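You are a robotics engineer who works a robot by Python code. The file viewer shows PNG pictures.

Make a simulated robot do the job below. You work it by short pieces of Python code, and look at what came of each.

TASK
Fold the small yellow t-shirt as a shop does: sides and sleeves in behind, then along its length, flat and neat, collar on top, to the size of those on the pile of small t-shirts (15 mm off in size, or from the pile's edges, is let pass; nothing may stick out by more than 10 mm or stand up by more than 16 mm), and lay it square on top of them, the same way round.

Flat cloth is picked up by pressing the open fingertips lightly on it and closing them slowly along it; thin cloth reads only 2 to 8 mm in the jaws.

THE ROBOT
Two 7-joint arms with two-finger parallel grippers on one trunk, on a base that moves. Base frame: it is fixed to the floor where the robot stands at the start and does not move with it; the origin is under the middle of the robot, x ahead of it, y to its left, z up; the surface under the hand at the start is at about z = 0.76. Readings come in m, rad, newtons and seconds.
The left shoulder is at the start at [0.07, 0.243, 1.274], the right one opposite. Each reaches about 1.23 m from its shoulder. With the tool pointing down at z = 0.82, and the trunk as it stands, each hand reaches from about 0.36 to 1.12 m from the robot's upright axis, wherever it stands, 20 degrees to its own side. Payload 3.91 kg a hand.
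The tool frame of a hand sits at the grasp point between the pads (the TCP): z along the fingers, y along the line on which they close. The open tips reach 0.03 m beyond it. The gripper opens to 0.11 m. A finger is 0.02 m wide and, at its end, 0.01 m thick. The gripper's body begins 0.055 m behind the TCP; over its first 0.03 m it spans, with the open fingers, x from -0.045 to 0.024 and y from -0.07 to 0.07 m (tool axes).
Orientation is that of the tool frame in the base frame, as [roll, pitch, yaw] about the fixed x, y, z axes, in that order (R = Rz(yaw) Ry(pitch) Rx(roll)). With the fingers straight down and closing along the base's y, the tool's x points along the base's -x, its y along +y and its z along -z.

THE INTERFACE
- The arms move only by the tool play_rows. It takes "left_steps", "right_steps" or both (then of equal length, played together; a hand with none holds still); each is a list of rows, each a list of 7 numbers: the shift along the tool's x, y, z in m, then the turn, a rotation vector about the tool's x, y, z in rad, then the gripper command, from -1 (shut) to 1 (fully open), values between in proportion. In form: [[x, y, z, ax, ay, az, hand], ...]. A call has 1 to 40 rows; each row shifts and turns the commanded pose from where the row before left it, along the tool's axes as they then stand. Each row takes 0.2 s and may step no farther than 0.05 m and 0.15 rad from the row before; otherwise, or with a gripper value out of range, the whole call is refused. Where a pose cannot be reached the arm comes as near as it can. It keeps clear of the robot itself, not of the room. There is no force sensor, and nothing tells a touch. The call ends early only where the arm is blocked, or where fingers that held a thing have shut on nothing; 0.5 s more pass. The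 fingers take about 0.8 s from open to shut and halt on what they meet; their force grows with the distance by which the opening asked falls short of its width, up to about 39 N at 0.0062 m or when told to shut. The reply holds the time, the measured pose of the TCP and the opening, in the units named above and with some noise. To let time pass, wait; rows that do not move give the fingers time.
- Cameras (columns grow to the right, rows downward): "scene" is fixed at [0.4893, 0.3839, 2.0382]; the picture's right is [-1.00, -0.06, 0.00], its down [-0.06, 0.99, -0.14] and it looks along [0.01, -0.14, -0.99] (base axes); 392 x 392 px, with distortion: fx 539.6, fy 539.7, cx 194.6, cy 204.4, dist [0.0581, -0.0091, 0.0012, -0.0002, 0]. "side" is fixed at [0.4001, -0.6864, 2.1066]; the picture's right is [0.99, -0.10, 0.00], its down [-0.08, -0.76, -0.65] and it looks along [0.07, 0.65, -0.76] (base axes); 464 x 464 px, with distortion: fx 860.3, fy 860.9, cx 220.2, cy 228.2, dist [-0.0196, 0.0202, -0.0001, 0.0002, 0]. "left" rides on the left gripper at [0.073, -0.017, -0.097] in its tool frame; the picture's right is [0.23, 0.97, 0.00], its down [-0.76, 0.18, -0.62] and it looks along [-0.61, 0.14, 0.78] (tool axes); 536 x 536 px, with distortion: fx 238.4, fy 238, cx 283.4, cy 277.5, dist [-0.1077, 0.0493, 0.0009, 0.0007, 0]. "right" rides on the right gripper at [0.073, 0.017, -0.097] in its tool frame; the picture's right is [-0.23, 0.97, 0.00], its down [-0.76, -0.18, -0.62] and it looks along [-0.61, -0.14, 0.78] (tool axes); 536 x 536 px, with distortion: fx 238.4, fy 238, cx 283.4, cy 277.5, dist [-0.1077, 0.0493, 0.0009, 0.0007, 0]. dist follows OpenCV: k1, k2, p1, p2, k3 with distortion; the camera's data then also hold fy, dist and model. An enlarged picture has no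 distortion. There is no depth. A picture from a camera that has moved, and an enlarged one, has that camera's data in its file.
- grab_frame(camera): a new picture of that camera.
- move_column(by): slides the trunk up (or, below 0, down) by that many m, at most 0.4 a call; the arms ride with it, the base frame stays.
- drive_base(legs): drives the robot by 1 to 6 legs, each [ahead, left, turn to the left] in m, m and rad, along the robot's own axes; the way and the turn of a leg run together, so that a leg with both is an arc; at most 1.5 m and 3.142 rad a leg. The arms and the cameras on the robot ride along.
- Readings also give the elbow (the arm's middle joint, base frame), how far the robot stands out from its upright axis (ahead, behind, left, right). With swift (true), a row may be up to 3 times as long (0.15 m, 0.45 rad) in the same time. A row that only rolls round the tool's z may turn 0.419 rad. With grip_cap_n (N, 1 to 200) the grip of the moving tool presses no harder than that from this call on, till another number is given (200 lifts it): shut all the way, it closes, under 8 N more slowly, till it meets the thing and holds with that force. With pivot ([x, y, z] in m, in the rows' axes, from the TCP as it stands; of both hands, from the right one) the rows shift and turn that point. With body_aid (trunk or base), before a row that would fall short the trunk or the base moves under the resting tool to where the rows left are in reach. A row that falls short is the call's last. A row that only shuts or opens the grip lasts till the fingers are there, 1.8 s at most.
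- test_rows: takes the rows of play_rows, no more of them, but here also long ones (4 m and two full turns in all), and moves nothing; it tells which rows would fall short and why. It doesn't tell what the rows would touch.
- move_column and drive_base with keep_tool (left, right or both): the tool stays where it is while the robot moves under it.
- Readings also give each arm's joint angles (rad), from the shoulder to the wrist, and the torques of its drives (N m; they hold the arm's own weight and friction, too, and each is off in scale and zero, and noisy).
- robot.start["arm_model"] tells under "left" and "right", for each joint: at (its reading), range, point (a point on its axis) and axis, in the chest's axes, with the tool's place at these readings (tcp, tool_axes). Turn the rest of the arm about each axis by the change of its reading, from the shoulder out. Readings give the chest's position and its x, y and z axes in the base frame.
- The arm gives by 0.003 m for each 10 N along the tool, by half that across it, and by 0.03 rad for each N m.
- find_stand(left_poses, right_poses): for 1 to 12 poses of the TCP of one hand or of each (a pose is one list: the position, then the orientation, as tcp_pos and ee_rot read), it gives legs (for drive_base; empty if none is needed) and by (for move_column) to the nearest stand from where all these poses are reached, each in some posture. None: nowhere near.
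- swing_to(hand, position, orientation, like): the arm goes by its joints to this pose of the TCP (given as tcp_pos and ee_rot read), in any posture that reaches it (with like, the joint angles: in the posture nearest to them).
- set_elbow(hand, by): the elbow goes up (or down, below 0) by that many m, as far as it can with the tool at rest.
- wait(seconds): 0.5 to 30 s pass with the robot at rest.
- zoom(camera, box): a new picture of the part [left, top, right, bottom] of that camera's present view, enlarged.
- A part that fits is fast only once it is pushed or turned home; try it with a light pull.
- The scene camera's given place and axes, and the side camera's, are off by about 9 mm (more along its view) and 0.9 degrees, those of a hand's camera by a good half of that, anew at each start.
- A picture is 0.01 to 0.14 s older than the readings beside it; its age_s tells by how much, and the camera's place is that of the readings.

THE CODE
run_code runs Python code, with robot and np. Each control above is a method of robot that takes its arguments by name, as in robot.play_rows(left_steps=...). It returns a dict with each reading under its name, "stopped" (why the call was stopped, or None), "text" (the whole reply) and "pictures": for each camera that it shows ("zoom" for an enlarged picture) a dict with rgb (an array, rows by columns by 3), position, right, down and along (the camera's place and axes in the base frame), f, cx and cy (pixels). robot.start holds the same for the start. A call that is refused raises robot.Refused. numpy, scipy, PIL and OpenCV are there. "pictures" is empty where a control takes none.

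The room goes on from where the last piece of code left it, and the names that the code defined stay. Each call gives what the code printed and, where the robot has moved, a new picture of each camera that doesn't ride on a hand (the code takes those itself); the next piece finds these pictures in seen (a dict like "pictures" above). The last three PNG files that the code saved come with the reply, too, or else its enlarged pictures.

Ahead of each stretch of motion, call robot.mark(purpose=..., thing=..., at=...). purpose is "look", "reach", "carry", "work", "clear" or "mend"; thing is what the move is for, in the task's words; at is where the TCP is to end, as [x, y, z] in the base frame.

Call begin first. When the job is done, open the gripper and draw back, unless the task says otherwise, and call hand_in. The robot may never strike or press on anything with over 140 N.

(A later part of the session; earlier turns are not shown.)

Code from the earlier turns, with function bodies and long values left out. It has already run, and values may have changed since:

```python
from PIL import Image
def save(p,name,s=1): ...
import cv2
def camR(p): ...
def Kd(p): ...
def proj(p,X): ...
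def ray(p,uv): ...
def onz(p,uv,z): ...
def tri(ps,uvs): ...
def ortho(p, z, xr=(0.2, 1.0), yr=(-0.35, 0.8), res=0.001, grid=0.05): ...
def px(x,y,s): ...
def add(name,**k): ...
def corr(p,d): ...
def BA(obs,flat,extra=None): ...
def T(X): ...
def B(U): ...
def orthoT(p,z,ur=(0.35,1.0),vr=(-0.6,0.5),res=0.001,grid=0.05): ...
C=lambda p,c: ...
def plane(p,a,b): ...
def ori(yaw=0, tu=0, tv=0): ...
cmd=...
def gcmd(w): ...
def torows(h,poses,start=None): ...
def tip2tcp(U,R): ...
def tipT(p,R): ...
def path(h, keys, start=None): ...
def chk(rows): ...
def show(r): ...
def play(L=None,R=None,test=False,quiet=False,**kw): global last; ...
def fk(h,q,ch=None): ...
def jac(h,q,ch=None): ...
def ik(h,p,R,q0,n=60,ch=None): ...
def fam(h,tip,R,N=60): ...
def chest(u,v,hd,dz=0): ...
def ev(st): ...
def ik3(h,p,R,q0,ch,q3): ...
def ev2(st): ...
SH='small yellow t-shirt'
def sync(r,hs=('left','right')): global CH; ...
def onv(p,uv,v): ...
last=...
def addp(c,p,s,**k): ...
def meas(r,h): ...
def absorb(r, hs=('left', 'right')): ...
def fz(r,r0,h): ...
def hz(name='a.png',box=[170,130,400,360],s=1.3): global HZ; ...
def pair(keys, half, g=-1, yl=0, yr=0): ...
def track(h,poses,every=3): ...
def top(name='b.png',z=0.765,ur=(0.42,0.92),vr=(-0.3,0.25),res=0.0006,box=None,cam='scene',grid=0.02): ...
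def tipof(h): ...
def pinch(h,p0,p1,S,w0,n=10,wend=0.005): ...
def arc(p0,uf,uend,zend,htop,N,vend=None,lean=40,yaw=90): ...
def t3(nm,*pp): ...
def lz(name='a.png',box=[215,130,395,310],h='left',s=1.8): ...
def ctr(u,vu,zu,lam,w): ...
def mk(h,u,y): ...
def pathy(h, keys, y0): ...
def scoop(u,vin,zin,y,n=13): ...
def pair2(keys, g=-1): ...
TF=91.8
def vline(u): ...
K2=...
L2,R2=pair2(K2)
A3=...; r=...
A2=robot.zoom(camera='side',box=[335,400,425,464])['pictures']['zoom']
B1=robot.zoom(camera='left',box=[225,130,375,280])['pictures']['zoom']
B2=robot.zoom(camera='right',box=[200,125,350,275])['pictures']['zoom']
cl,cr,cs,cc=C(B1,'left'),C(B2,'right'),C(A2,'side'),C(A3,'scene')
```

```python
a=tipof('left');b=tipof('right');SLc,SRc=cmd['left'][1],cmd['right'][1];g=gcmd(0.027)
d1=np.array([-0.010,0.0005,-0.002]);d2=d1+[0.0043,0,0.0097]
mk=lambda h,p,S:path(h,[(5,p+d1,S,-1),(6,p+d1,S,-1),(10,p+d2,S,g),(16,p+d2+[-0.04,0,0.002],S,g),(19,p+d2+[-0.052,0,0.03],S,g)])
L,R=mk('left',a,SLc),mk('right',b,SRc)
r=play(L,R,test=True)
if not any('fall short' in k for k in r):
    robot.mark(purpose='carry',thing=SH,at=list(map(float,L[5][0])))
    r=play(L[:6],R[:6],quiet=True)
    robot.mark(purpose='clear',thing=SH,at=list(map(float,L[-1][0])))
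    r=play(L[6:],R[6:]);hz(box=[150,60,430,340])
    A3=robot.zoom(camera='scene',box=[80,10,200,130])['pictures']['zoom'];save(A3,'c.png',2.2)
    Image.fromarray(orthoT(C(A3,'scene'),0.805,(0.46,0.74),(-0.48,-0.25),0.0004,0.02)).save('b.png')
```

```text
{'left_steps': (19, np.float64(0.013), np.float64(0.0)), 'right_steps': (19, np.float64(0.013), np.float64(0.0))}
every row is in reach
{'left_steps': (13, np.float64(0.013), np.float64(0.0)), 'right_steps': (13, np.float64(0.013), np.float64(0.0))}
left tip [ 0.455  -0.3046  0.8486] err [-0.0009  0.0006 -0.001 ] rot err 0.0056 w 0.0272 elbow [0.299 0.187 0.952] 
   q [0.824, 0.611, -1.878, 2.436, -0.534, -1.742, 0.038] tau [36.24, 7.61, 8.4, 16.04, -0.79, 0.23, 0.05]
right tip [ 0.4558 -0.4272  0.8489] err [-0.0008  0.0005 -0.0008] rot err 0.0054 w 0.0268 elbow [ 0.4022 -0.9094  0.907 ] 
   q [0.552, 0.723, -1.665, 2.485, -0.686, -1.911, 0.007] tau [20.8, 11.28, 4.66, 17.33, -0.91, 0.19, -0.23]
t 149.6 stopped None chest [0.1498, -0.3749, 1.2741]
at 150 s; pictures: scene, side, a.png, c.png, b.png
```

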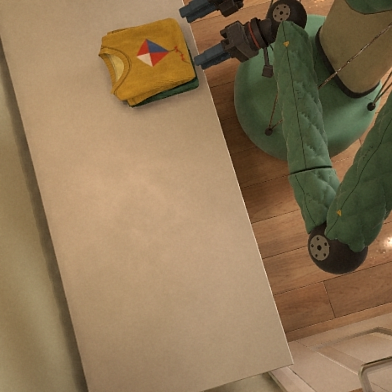

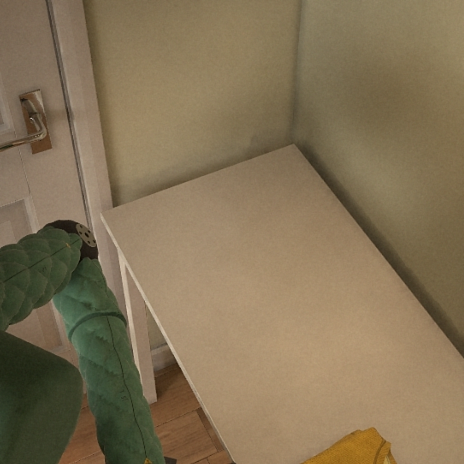

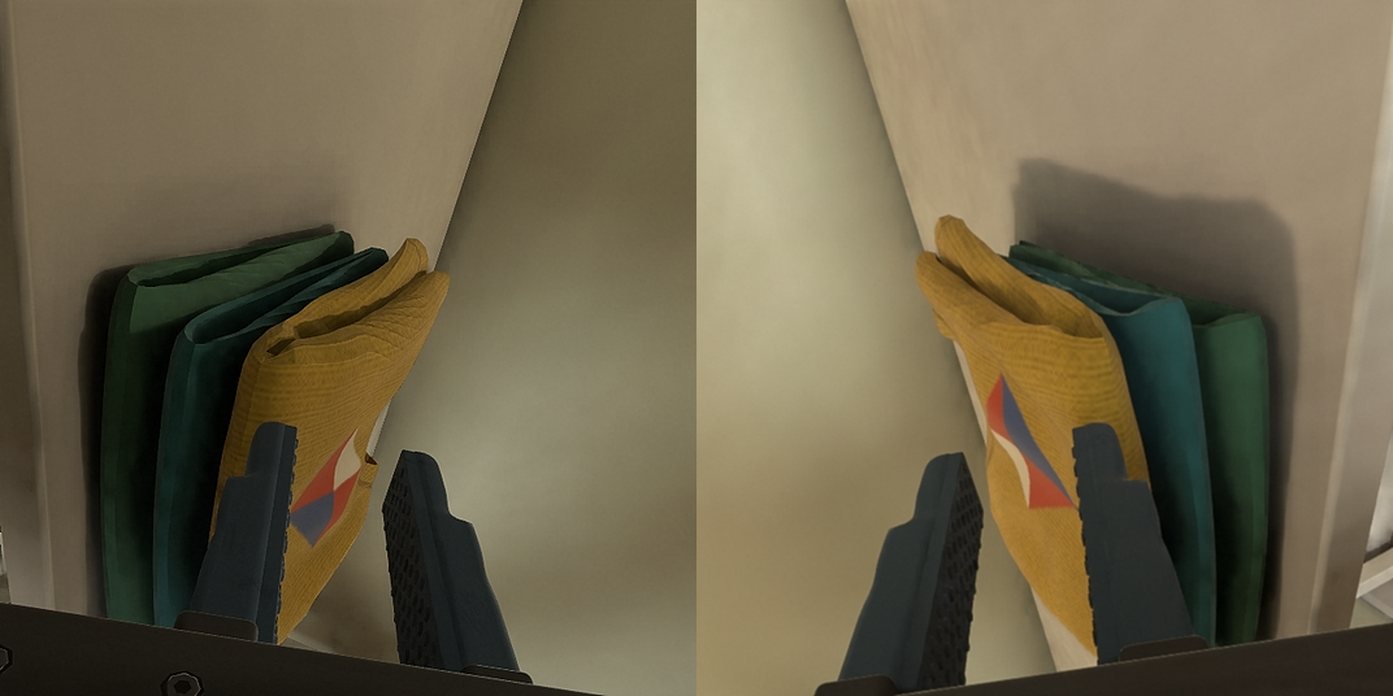

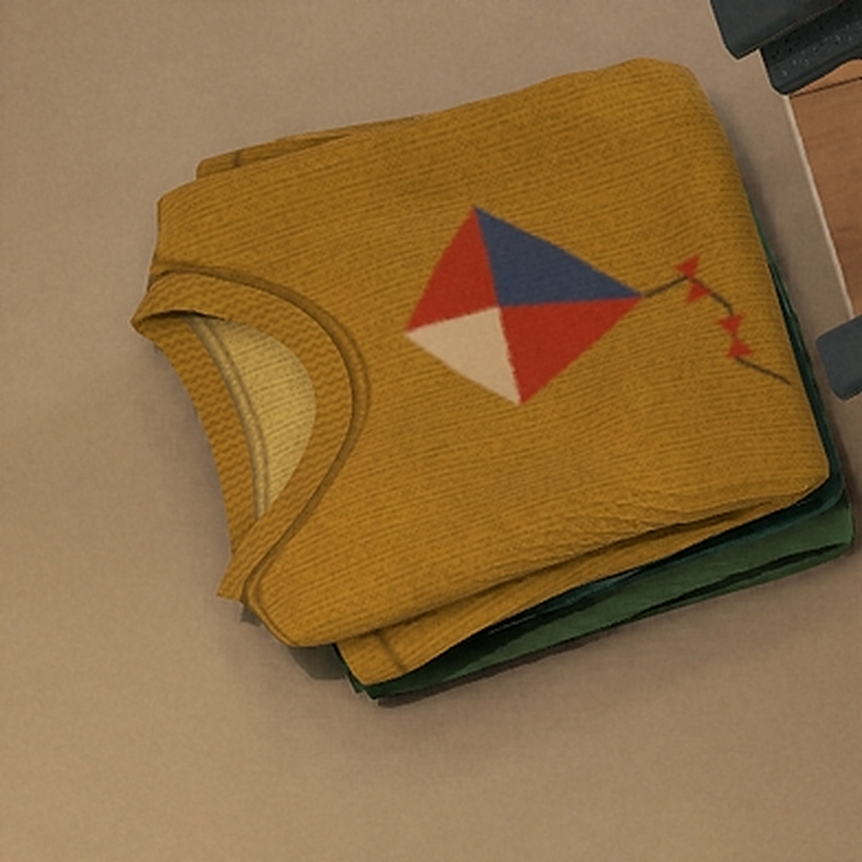

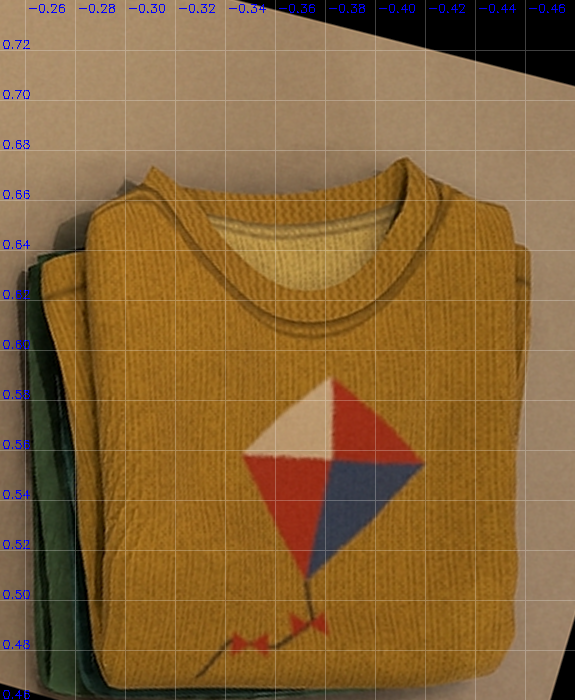

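```python
B1=robot.zoom(camera='left',box=[185,135,355,305])['pictures']['zoom'];save(B1,'a.png',1.9)
B2=robot.zoom(camera='right',box=[220,135,390,305])['pictures']['zoom'];save(B2,'b.png',1.9)
A3=robot.zoom(camera='scene',box=[92,8,204,120])['pictures']['zoom'];save(A3,'c.png',2.6)
```

```text
at 150 s; pictures: a.png, b.png, c.png
```

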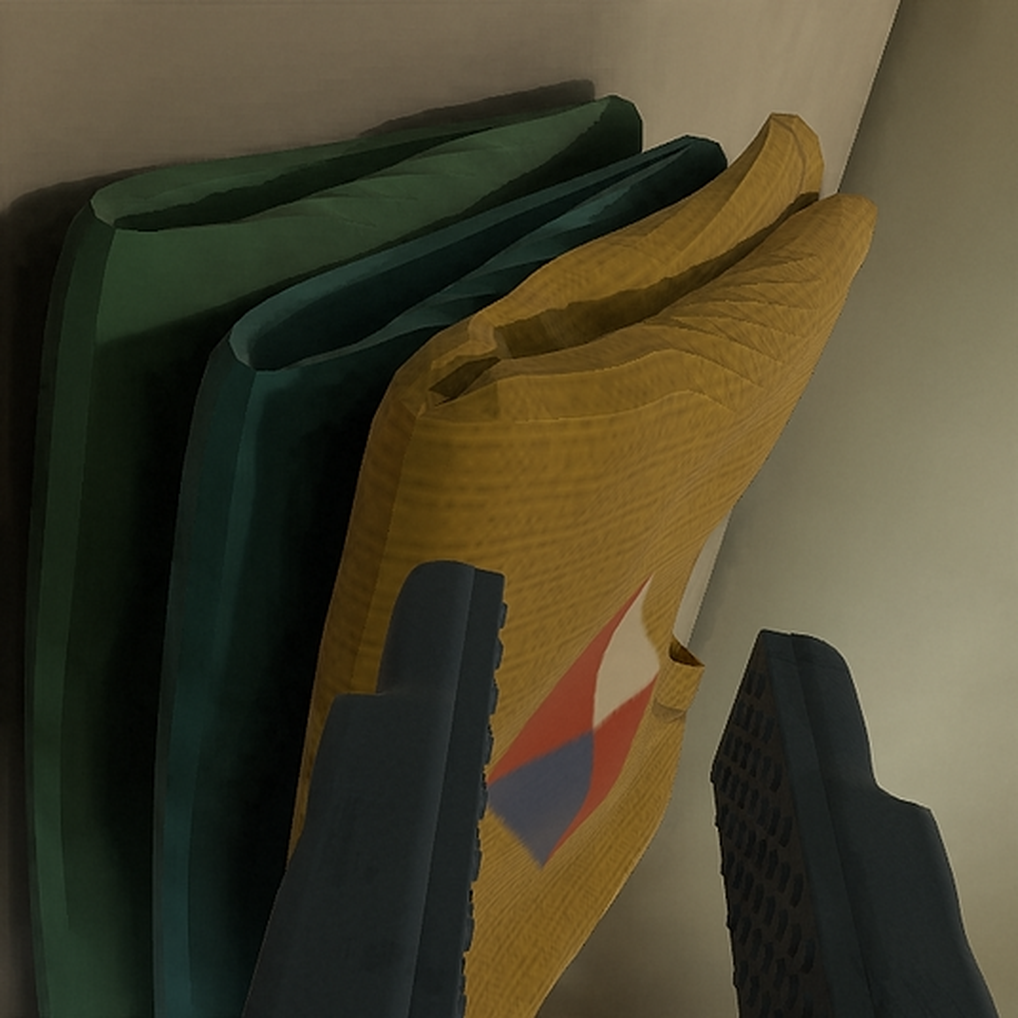

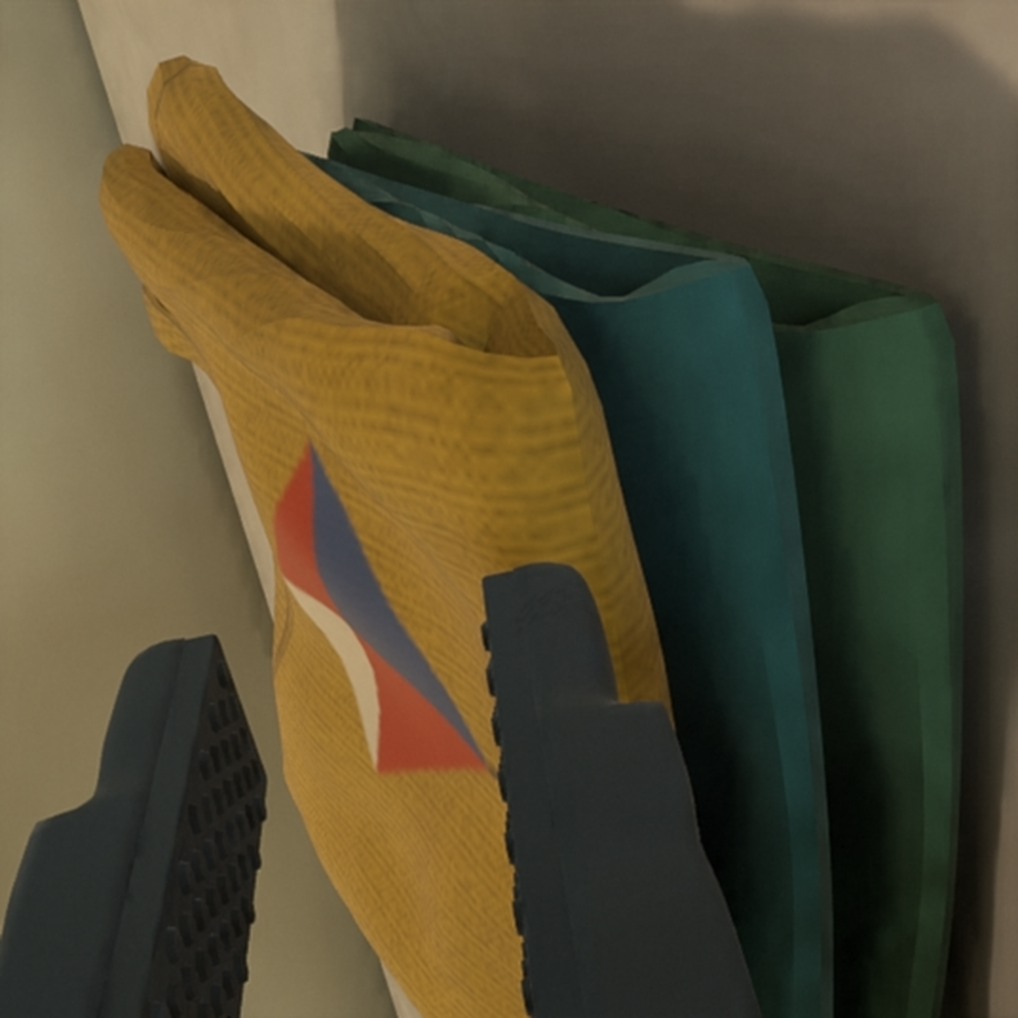

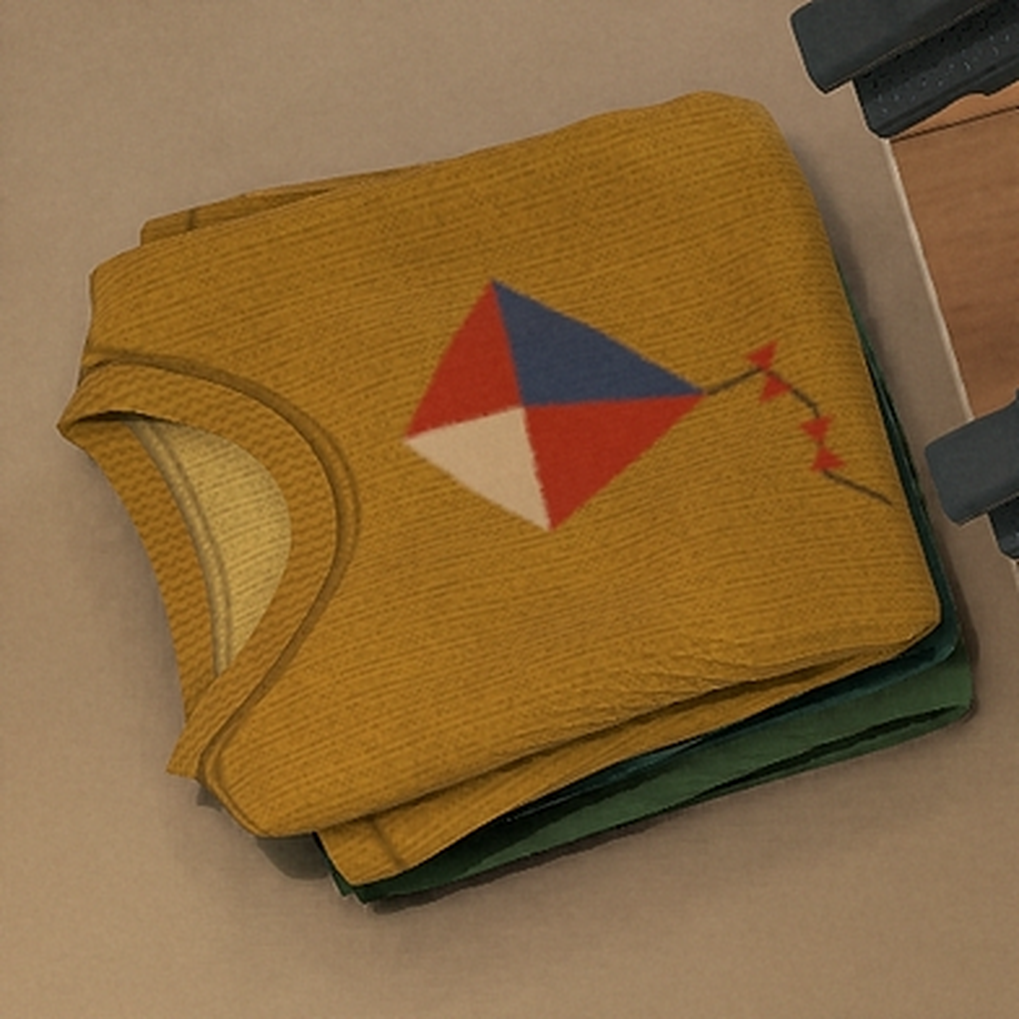

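```python
cl,cr,cc=C(B1,'left'),C(B2,'right'),C(A3,'scene')
t3('kite L',(cl,(652,575),1.9),(cr,(379,771),1.9),(cc,(552,532),2.6))
t3('kite R',(cl,(543,868),1.9),(cr,(311,441),1.9),(cc,(494,280),2.6))
t3('kite centre',(cl,(594,732),1.9),(cc,(524,406),2.6))
t3('kite bottom',(cl,(487,783),1.9),(cr,(488,767),1.9),(cc,(705,393),2.6))
t3('collar R',(cl,(703,666),1.9),(cc,(58,429),2.6))
t3('hem L',(cl,(785,114),1.9),(cc,(348,884),2.6))
t3('hem R',(cr,(180,57),1.9),(cc,(146,222),2.6))
t3('shoulder L',(cl,(858,196),1.9),(cc,(258,835),2.6))
t3('shoulder R',(cr,(125,146),1.9),(cc,(95,270),2.6))
t3('fold L',(cl,(425,400),1.9),(cc,(938,620),2.6))
t3('fold R',(cr,(558,355),1.9),(cc,(765,108),2.6))
t3('teal near L',(cl,(232,345),1.9),(cc,(955,648),2.6))
t3('green near L',(cl,(92,205),1.9),(cc,(972,705),2.6))
t3('green far L',(cl,(600,97),1.9),(cc,(362,902),2.6))
def stereo(ref,others,ur,vr,zr=(0.79,0.84),res=0.0006,win=21):
    zs=np.arange(zr[0],zr[1],0.0005);S=[]
    def G(p,z):
        g=cv2.cvtColor(orthoT(p,z,ur,vr,res,0),cv2.COLOR_RGB2GRAY).astype(np.float32);g=cv2.GaussianBlur(g,(0,0),0.9)
        return g-cv2.GaussianBlur(g,(0,0),5)
    bf=lambda x:cv2.boxFilter(x,-1,(win,win))
    for z in zs:
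        a=G(ref,z);s=0
        for o in others:
            b=G(o,z);s=s+bf(a*b)/np.sqrt(bf(a*a)*bf(b*b)+1e-3)
        S.append(s/len(others))
    S=np.array(S);return zs[S.argmax(0)],S.max(0)
Image.fromarray(np.hstack([orthoT(c,0.818,(0.44,0.70),(-0.48,-0.25),0.0005,0.02) for c in (cl,cc,cr)])).save('a.png')
```

```text
kite L [ 0.5595 -0.3396  0.8225] [0.0012 0.0021 0.0013]
kite R [ 0.5554 -0.4128  0.8191] [0.0015 0.0021 0.001 ]
kite centre [ 0.5563 -0.3753  0.82  ] [0.0003 0.0003]
kite bottom [ 0.5107 -0.3667  0.8174] [0.0017 0.002  0.0015]
collar R [ 0.6757 -0.4105  0.8124] [0.0025 0.0025]
hem L [ 0.6356 -0.2683  0.8003] [0.0008 0.0008]
hem R [ 0.6395 -0.4627  0.8021] [0.0005 0.0005]
shoulder L [ 0.6543 -0.2813  0.8169] [0.0011 0.0011]
shoulder R [ 0.6557 -0.4477  0.8142] [0.0001 0.0001]
fold L [ 0.4674 -0.289   0.8133] [0.0014 0.0014]
fold R [ 0.4729 -0.4443  0.8132] [0.0026 0.0026]
teal near L [ 0.4627 -0.2897  0.7895] [0.0012 0.0012]
green near L [ 0.4607 -0.2799  0.7705] [0.0014 0.0014]
green far L [ 0.6347 -0.277   0.7597] [0.0011 0.0011]
at 150 s; pictures: a.png
```

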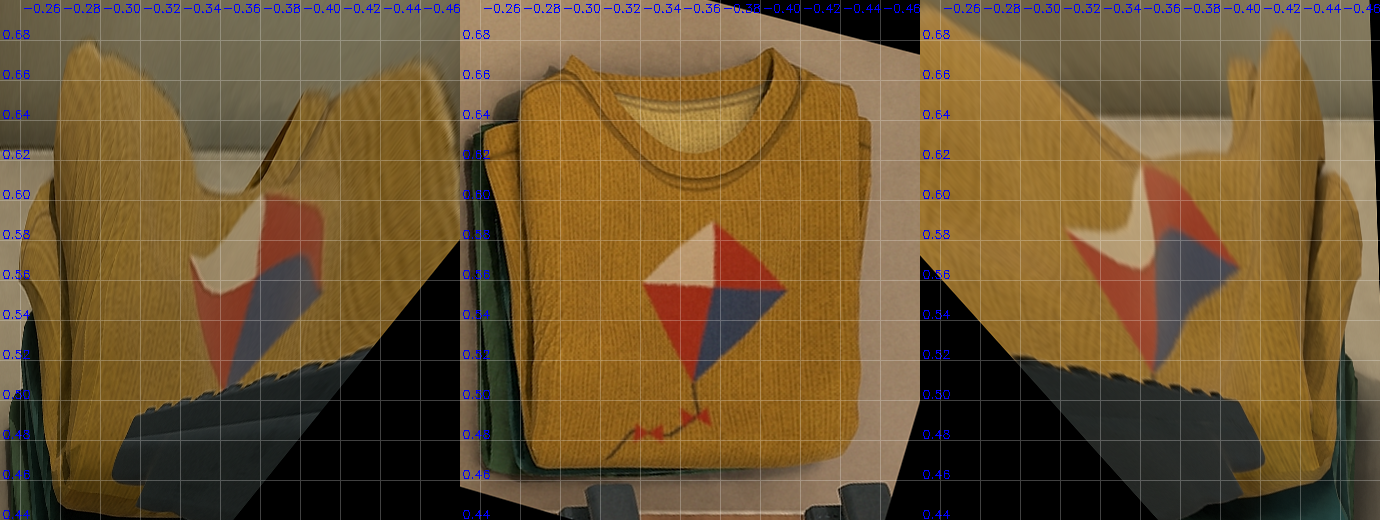

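```python
absorb(last)
def two(h,v,outer,inner):
    # pose from the (u,z) of the near (outer) and far (inner) pad edges
    o=np.array(outer,float);i=np.array(inner,float);d=i-o;w=np.linalg.norm(d);lam=np.degrees(np.arctan2(d[1],d[0]))
    S=ori(-88.5 if h=='left' else 91.5,-lam);m=(o+i)/2
    return [m[0],v,m[1]],S,gcmd(w)
VL,VR=-0.308,-0.426
def mk(h,v,du):
    return path(h,[(4,*two(h,v,(0.444+du,0.808),(0.490+du,0.853))),(8,*two(h,v,(0.450+du,0.783),(0.505+du,0.829))),(18,*two(h,v,(0.4885+du,0.783),(0.5435+du,0.829)))])
L,R=mk('left',VL,0),mk('right',VR,0.003)
track('left',L,6);track('right',R,6)
r=play(L,R,test=True)
if not any('fall short' in k for k in r):
    robot.mark(purpose='mend',thing='pile of small t-shirts',at=list(map(float,L[-1][0])))
    r=play(L,R);hz(box=[150,60,430,340])
    A3=robot.zoom(camera='scene',box=[80,10,200,130])['pictures']['zoom']
    Image.fromarray(orthoT(C(A3,'scene'),0.812,(0.44,0.74),(-0.48,-0.25),0.0004,0.02)).save('b.png')
```

```text
left 0 elbow [0.3  0.19 0.96] q [ 0.84  0.62 -1.83  2.43 -0.38 -1.71  0.03] 0.0
left 6 elbow [0.31 0.19 0.97] q [ 0.86  0.62 -1.69  2.38  0.07 -1.62 -0.01] 0.0
left 12 elbow [0.31 0.19 0.98] q [ 0.87  0.62 -1.67  2.35  0.12 -1.59 -0.02] 0.0
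left 17 elbow [0.32 0.19 0.98] q [ 0.89  0.61 -1.66  2.31  0.15 -1.56 -0.03] 0.0
right 0 elbow [ 0.4  -0.91  0.91] q [ 0.56  0.73 -1.6   2.48 -0.53 -1.89  0.01] 0.0
right 6 elbow [ 0.41 -0.92  0.92] q [ 0.55  0.74 -1.42  2.45 -0.07 -1.83  0.  ] 0.0
right 12 elbow [ 0.41 -0.92  0.93] q [ 0.57  0.75 -1.39  2.43 -0.01 -1.79 -0.01] 0.0
right 17 elbow [ 0.42 -0.92  0.93] q [ 0.59  0.76 -1.37  2.4   0.02 -1.76 -0.02] 0.0
{'left_steps': (18, np.float64(0.0082), np.float64(0.094)), 'right_steps': (18, np.float64(0.0082), np.float64(0.094))}
every row is in reach
{'left_steps': (18, np.float64(0.0082), np.float64(0.094)), 'right_steps': (18, np.float64(0.0082), np.float64(0.094))}
left tip [ 0.5157 -0.3074  0.8072] err [-0.0004  0.0006  0.0012] rot err 0.0035 w 0.0722 elbow [0.3238 0.1908 0.977 ] 
   q [0.883, 0.611, -1.653, 2.337, 0.131, -1.592, -0.033] tau [43.71, 7.42, 11.79, 10.8, -0.55, 0.19, -0.02]
right tip [ 0.5181 -0.4258  0.8067] err [-0.0007  0.      0.0008] rot err 0.0061 w 0.0716 elbow [ 0.4015 -0.923   0.915 ] 
   q [0.524, 0.75, -1.316, 2.424, -0.01, -1.777, -0.065] tau [24.09, 14.23, 7.35, 12.16, -0.75, 0.27, -0.25]
t 153.7 stopped None chest [0.1502, -0.3747, 1.273]
at 154 s; pictures: scene, side, a.png, b.png
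```

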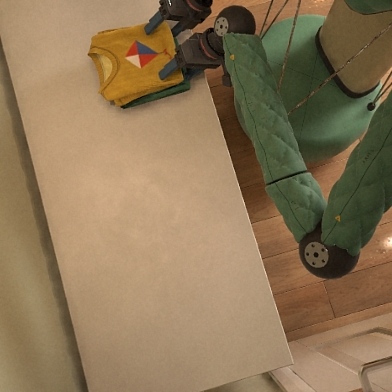

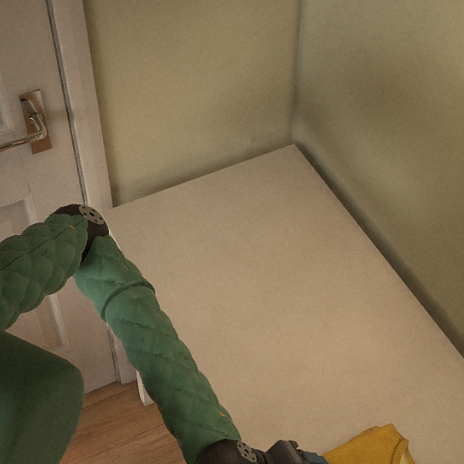

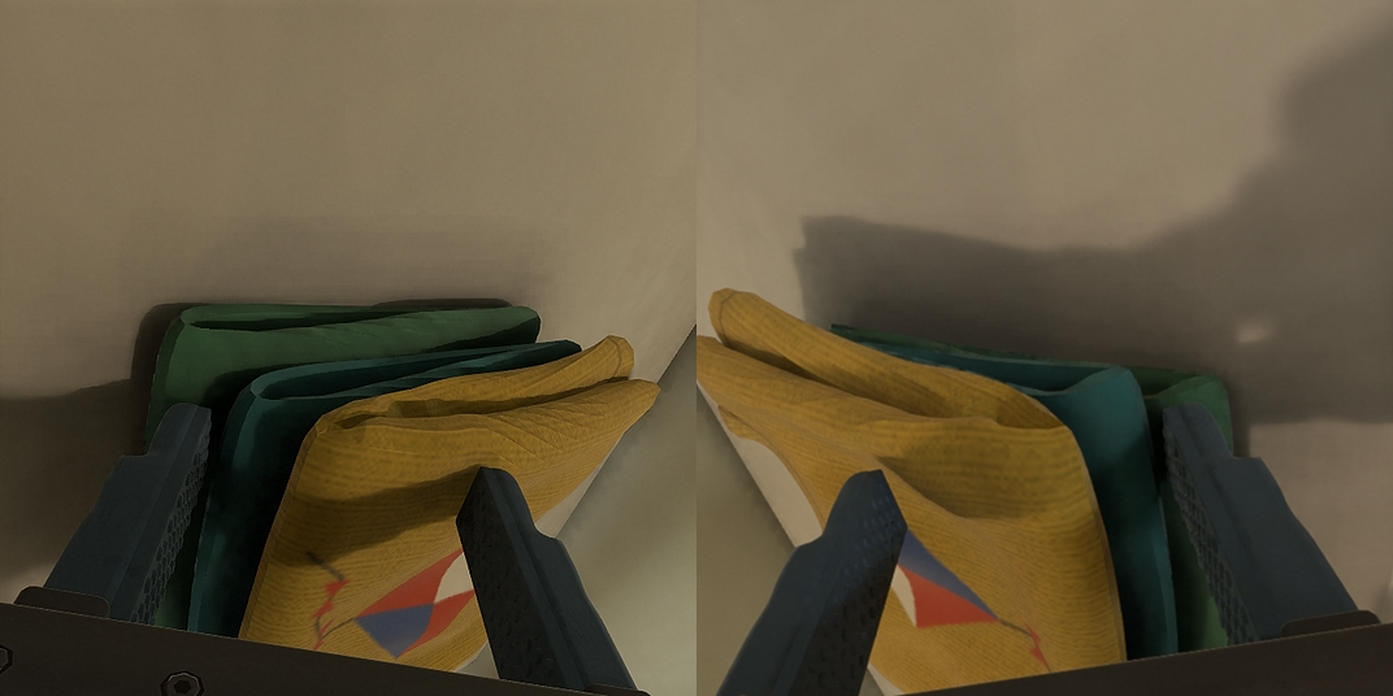

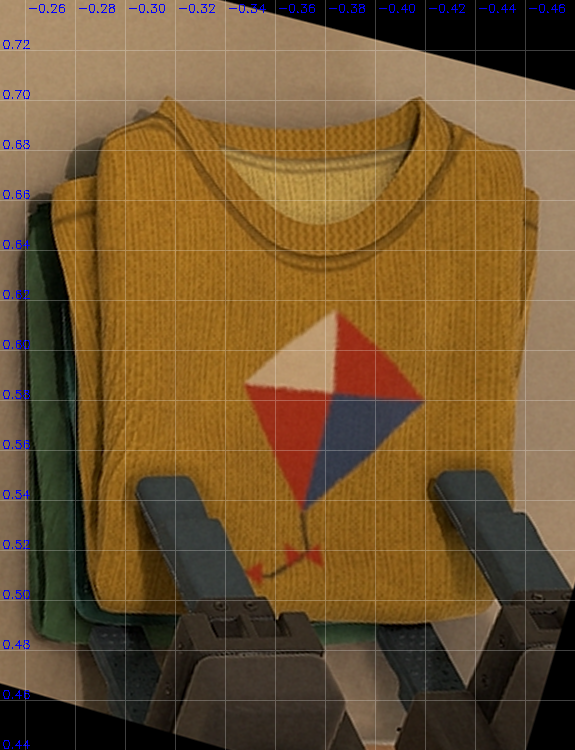

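```python
B1=robot.zoom(camera='left',box=[190,135,430,330])['pictures']['zoom'];save(B1,'a.png',2)
B2=robot.zoom(camera='right',box=[140,135,400,330])['pictures']['zoom'];save(B2,'b.png',2)
A3=robot.zoom(camera='scene',box=[85,10,197,122])['pictures']['zoom'];save(A3,'c.png',2.6)
```

```text
at 154 s; pictures: a.png, b.png, c.png
```

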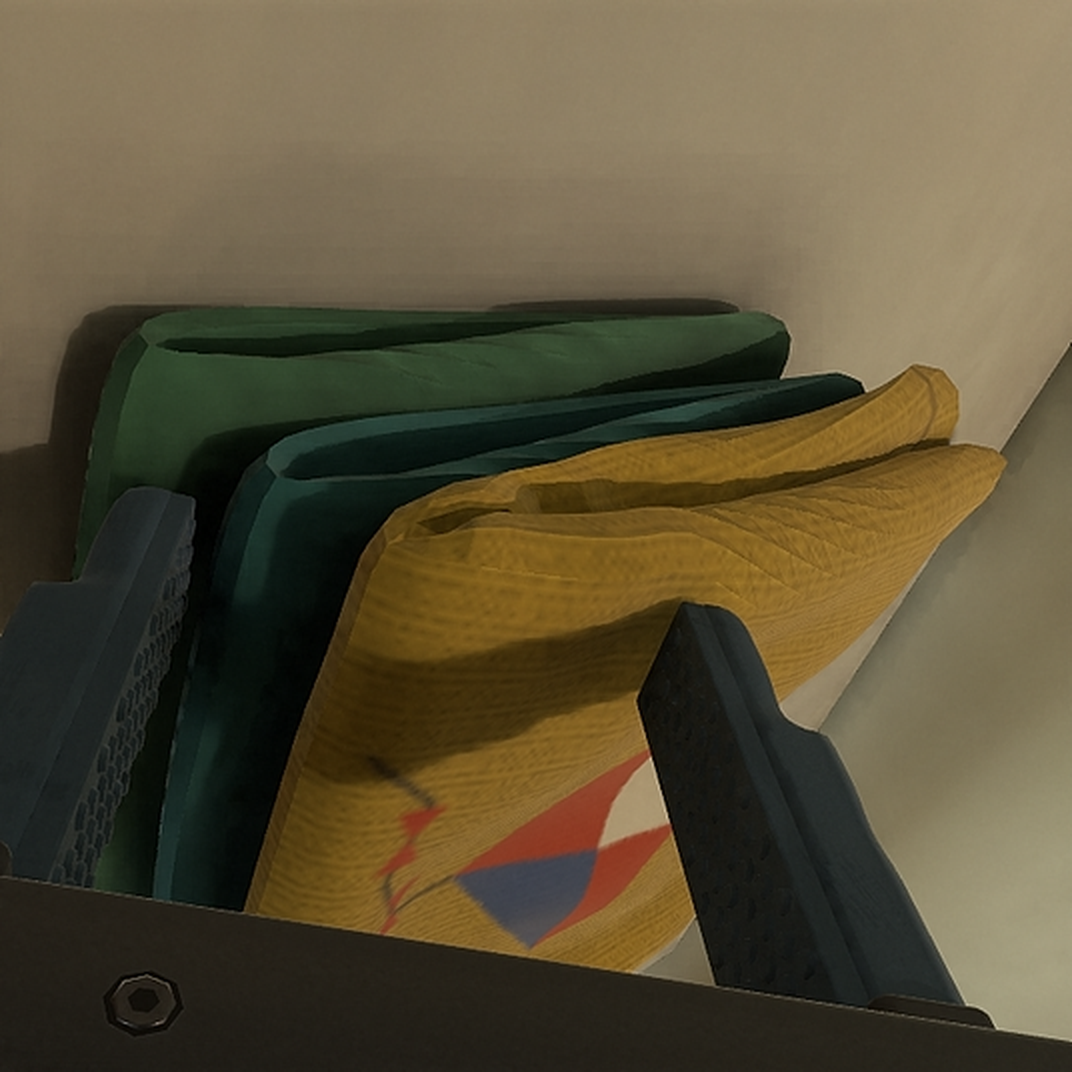

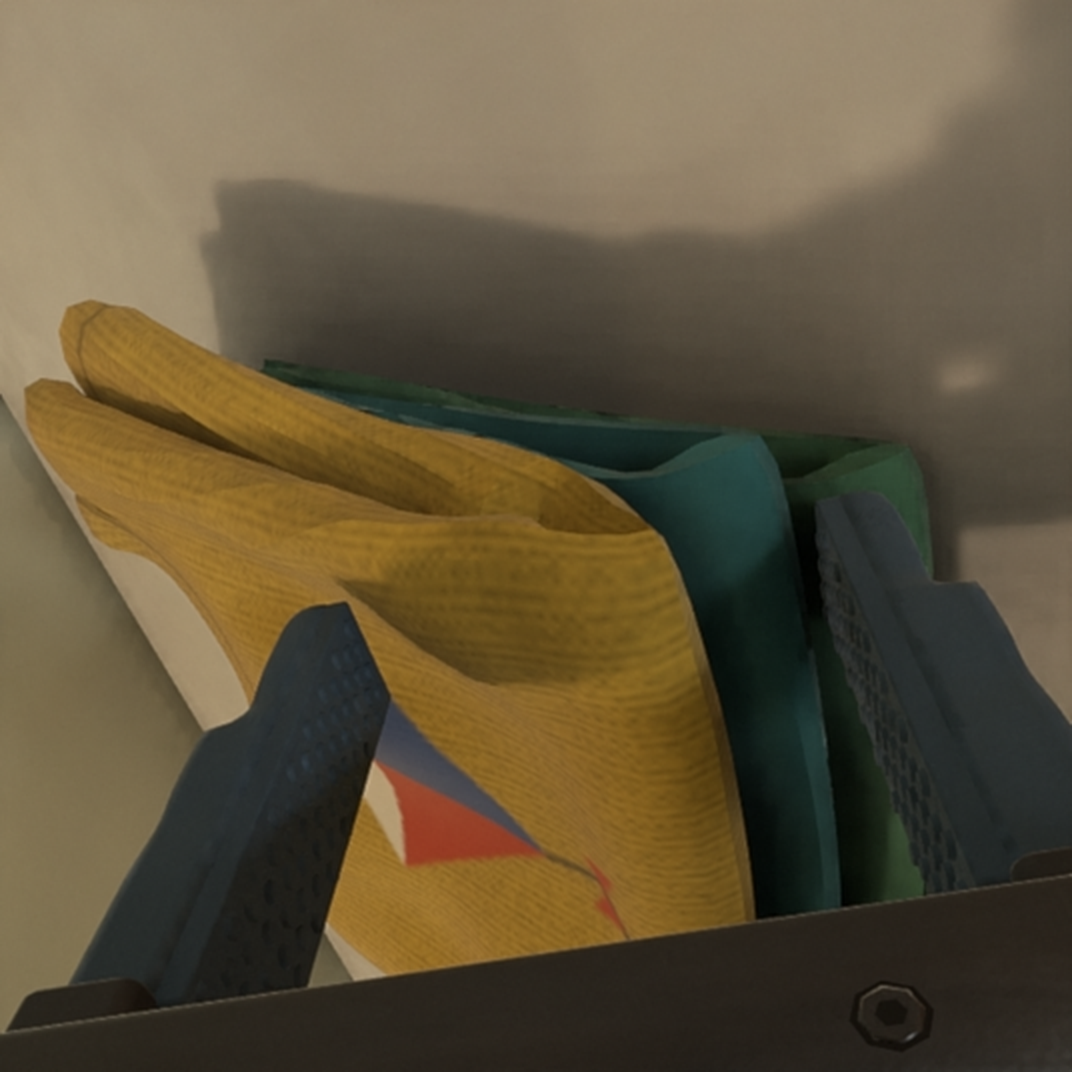

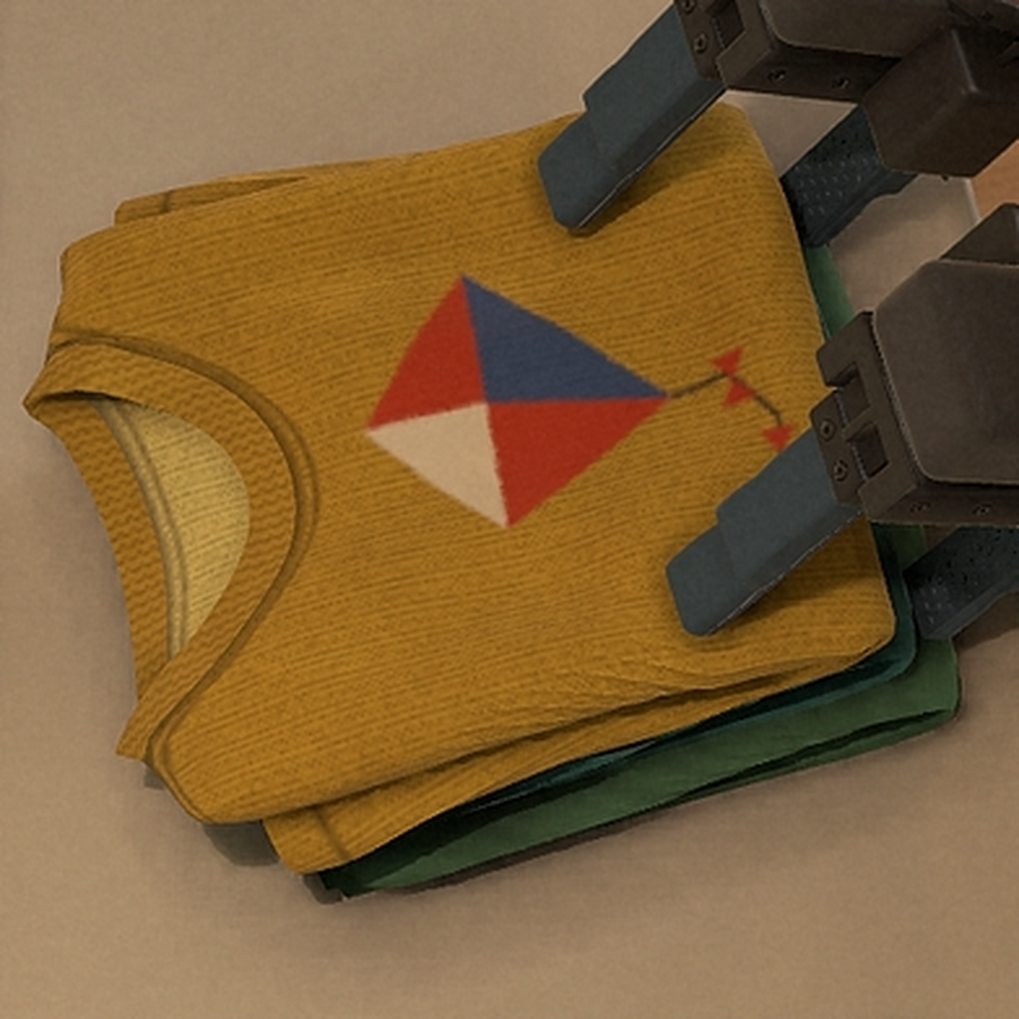

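```python
cl,cr,cc=C(B1,'left'),C(B2,'right'),C(A3,'scene')
t3('fold L',(cl,(388,535),2),(cc,(892,640),2.6))
t3('fold R',(cr,(660,535),2),(cc,(745,108),2.6))
t3('teal near L',(cl,(268,455),2),(cc,(912,668),2.6))
t3('green near L',(cl,(142,330),2),(cc,(960,708),2.6))
t3('green far L',(cl,(745,313),2),(cc,(340,898),2.6))
t3('hem L',(cl,(925,366),2),(cc,(295,872),2.6))
t3('hem R',(cr,(85,301),2),(cc,(120,203),2.6))
t3('shoulder L',(cl,(990,448),2),(cc,(203,822),2.6))
t3('shoulder R',(cr,(42,380),2),(cc,(68,247),2.6))
print('teal near R',T(onz(cr,[px(760,437,2)],0.786)),'green near R',T(onz(cr,[px(910,450,2)],0.768)),'green far R',T(onz(cr,[px(265,361,2)],0.765)))
# same features in the picture before the pile moved
print('teal far L',T(onz(cl,[px(835,374,2)],0.781)))
```

```text
fold L [ 0.4975 -0.2893  0.8115] [0. 0.]
fold R [ 0.4959 -0.4447  0.8131] [0.002 0.002]
teal near L [ 0.4929 -0.2886  0.79  ] [0.0001 0.0001]
green near L [ 0.4822 -0.2796  0.7728] [0.0009 0.0009]
green far L [ 0.6583 -0.2817  0.7547] [0.001 0.001]
hem L [ 0.6657 -0.2758  0.7994] [0.0008 0.0008]
hem R [ 0.6625 -0.4701  0.8014] [0.0006 0.0006]
shoulder L [ 0.6843 -0.289   0.8167] [0.0009 0.0009]
shoulder R [ 0.6784 -0.456   0.8132] [0.0003 0.0003]
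teal near R [[ 0.4998 -0.4465  0.786 ]] green near R [[ 0.4858 -0.4378  0.768 ]] green far R [[ 0.6632 -0.4427  0.765 ]]
teal far L [[ 0.664  -0.2849  0.781 ]]
at 154 s; pictures: none, as the robot has not moved
```

```python
def state(name='b.png',z=0.812):
    global A3
    A3=robot.zoom(camera='scene',box=[85,10,197,122])['pictures']['zoom']
    im=orthoT(C(A3,'scene'),z,(0.46,0.73),(-0.49,-0.25),0.0004,0.02);return im
ref=state()
def mk(h,v,du,zi):
    return path(h,[(3,*two(h,v,(0.474+du,0.785),(0.540+du,0.827))),(7,*two(h,v,(0.4775+du,0.773),(0.540+du,zi))),(13,*two(h,v,(0.4775+du,0.773),(0.532+du,zi)))])
L,R=mk('left',VL,0,0.8105),mk('right',VR,0.003,0.8095)
r=play(L,R,test=True)
if not any('fall short' in k for k in r):
    robot.mark(purpose='mend',thing=SH,at=list(map(float,L[-1][0])))
    r=play(L,R);hz(box=[140,100,430,340])
    cur=state();Image.fromarray(np.hstack([ref,cur])).save('b.png')
```

```text
{'left_steps': (13, np.float64(0.0049), np.float64(0.043)), 'right_steps': (13, np.float64(0.005), np.float64(0.043))}
every row is in reach
{'left_steps': (13, np.float64(0.0049), np.float64(0.043)), 'right_steps': (13, np.float64(0.005), np.float64(0.043))}
left tip [ 0.5054 -0.3077  0.792 ] err [0.0006 0.0001 0.0002] rot err 0.0068 w 0.0673 elbow [0.3227 0.1879 0.975 ] 
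   q [0.876, 0.606, -1.644, 2.321, 0.223, -1.595, -0.042] tau [44.22, 6.23, 11.52, 14.09, -0.23, 0.12, -0.04]
right tip [ 0.5081 -0.4258  0.7921] err [0.0003 0.0002 0.0008] rot err 0.0047 w 0.0668 elbow [ 0.3956 -0.9219  0.912 ] 
   q [0.506, 0.747, -1.286, 2.41, 0.089, -1.773, -0.072] tau [23.62, 11.4, 7.18, 15.74, -0.37, 0.17, -0.08]
t 156.6 stopped None chest [0.151, -0.3743, 1.2747]
at 157 s; pictures: scene, side, a.png, b.png
```

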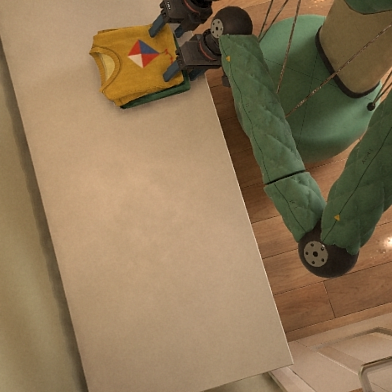

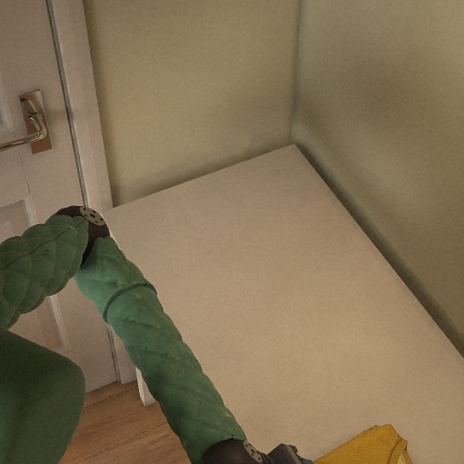

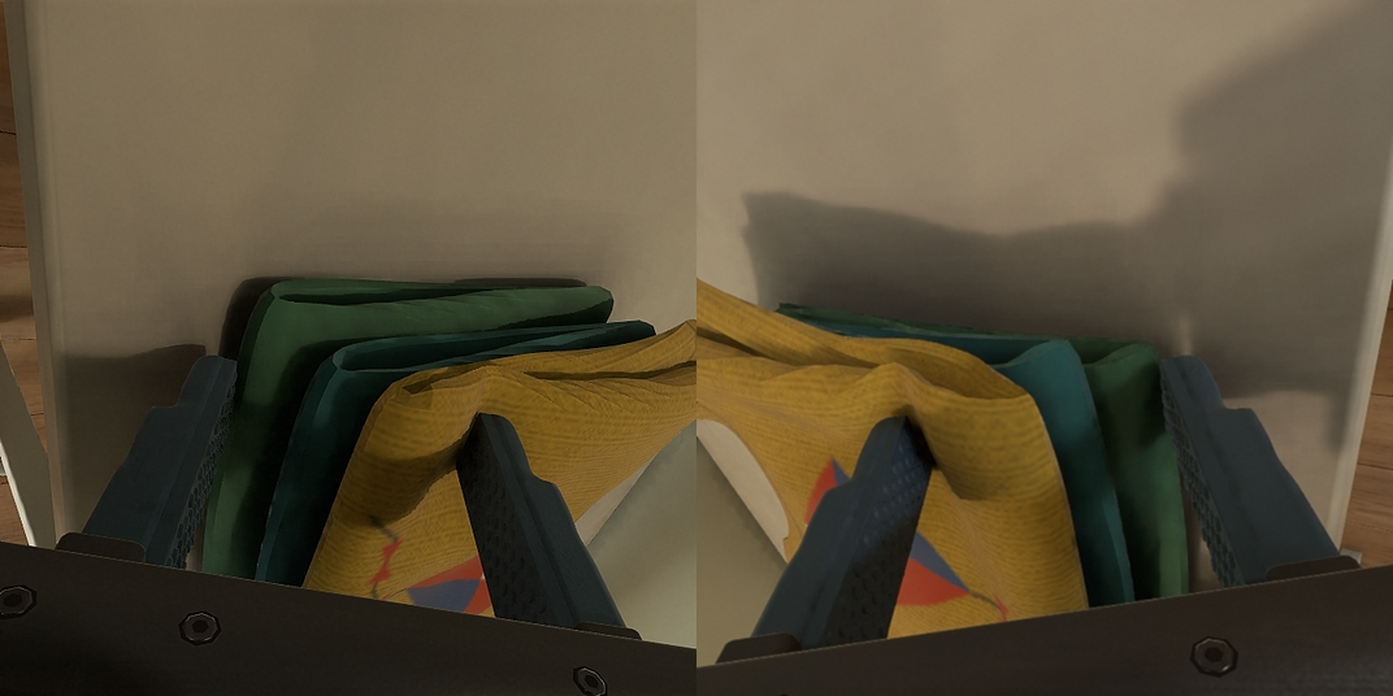

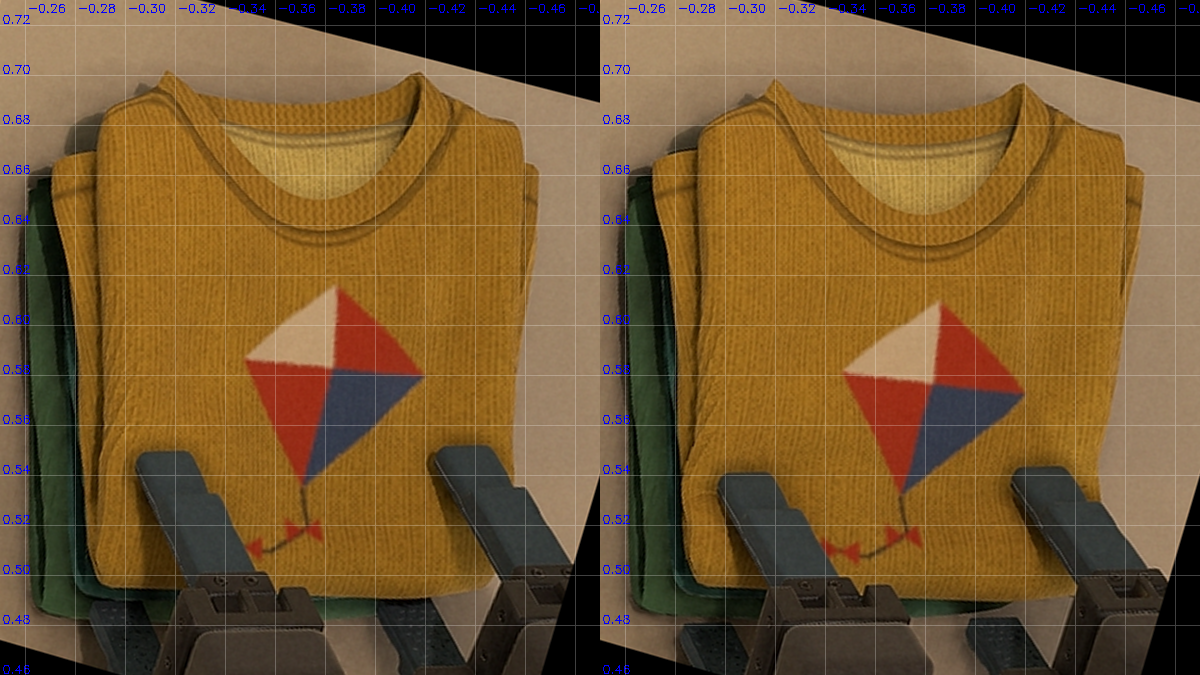

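```python
def mk(h,v,du,zi): return path(h,[(9,*two(h,v,(0.4765+du,0.773),(0.5195+du,zi)))])
L,R=mk('left',VL,0,0.8105),mk('right',VR,0.003,0.8095)
robot.mark(purpose='mend',thing=SH,at=list(map(float,L[-1][0])))
r=play(L,R);hz(box=[140,100,430,340])
ref=cur;cur=state();Image.fromarray(np.hstack([ref,cur])).save('b.png')
```

```text
{'left_steps': (9, np.float64(0.0011), np.float64(0.013)), 'right_steps': (9, np.float64(0.0011), np.float64(0.013))}
left tip [ 0.4977 -0.3079  0.7919] err [-0.0003  0.      0.0001] rot err 0.0048 w 0.0574 elbow [0.3118 0.1898 0.966 ] 
   q [0.848, 0.614, -1.688, 2.34, 0.054, -1.592, -0.012] tau [42.17, 6.46, 10.76, 13.66, -0.4, 0.38, -0.01]
right tip [ 0.5011 -0.4263  0.7919] err [ 0.0001 -0.0004  0.0007] rot err 0.0029 w 0.0562 elbow [ 0.3873 -0.9242  0.907 ] 
   q [0.487, 0.747, -1.344, 2.421, -0.079, -1.772, -0.052] tau [22.64, 12.3, 7.85, 15.61, -0.33, 0.4, -0.18]
t 159.2 stopped None chest [0.1507, -0.3744, 1.2747]
at 160 s; pictures: scene, side, a.png, b.png
```

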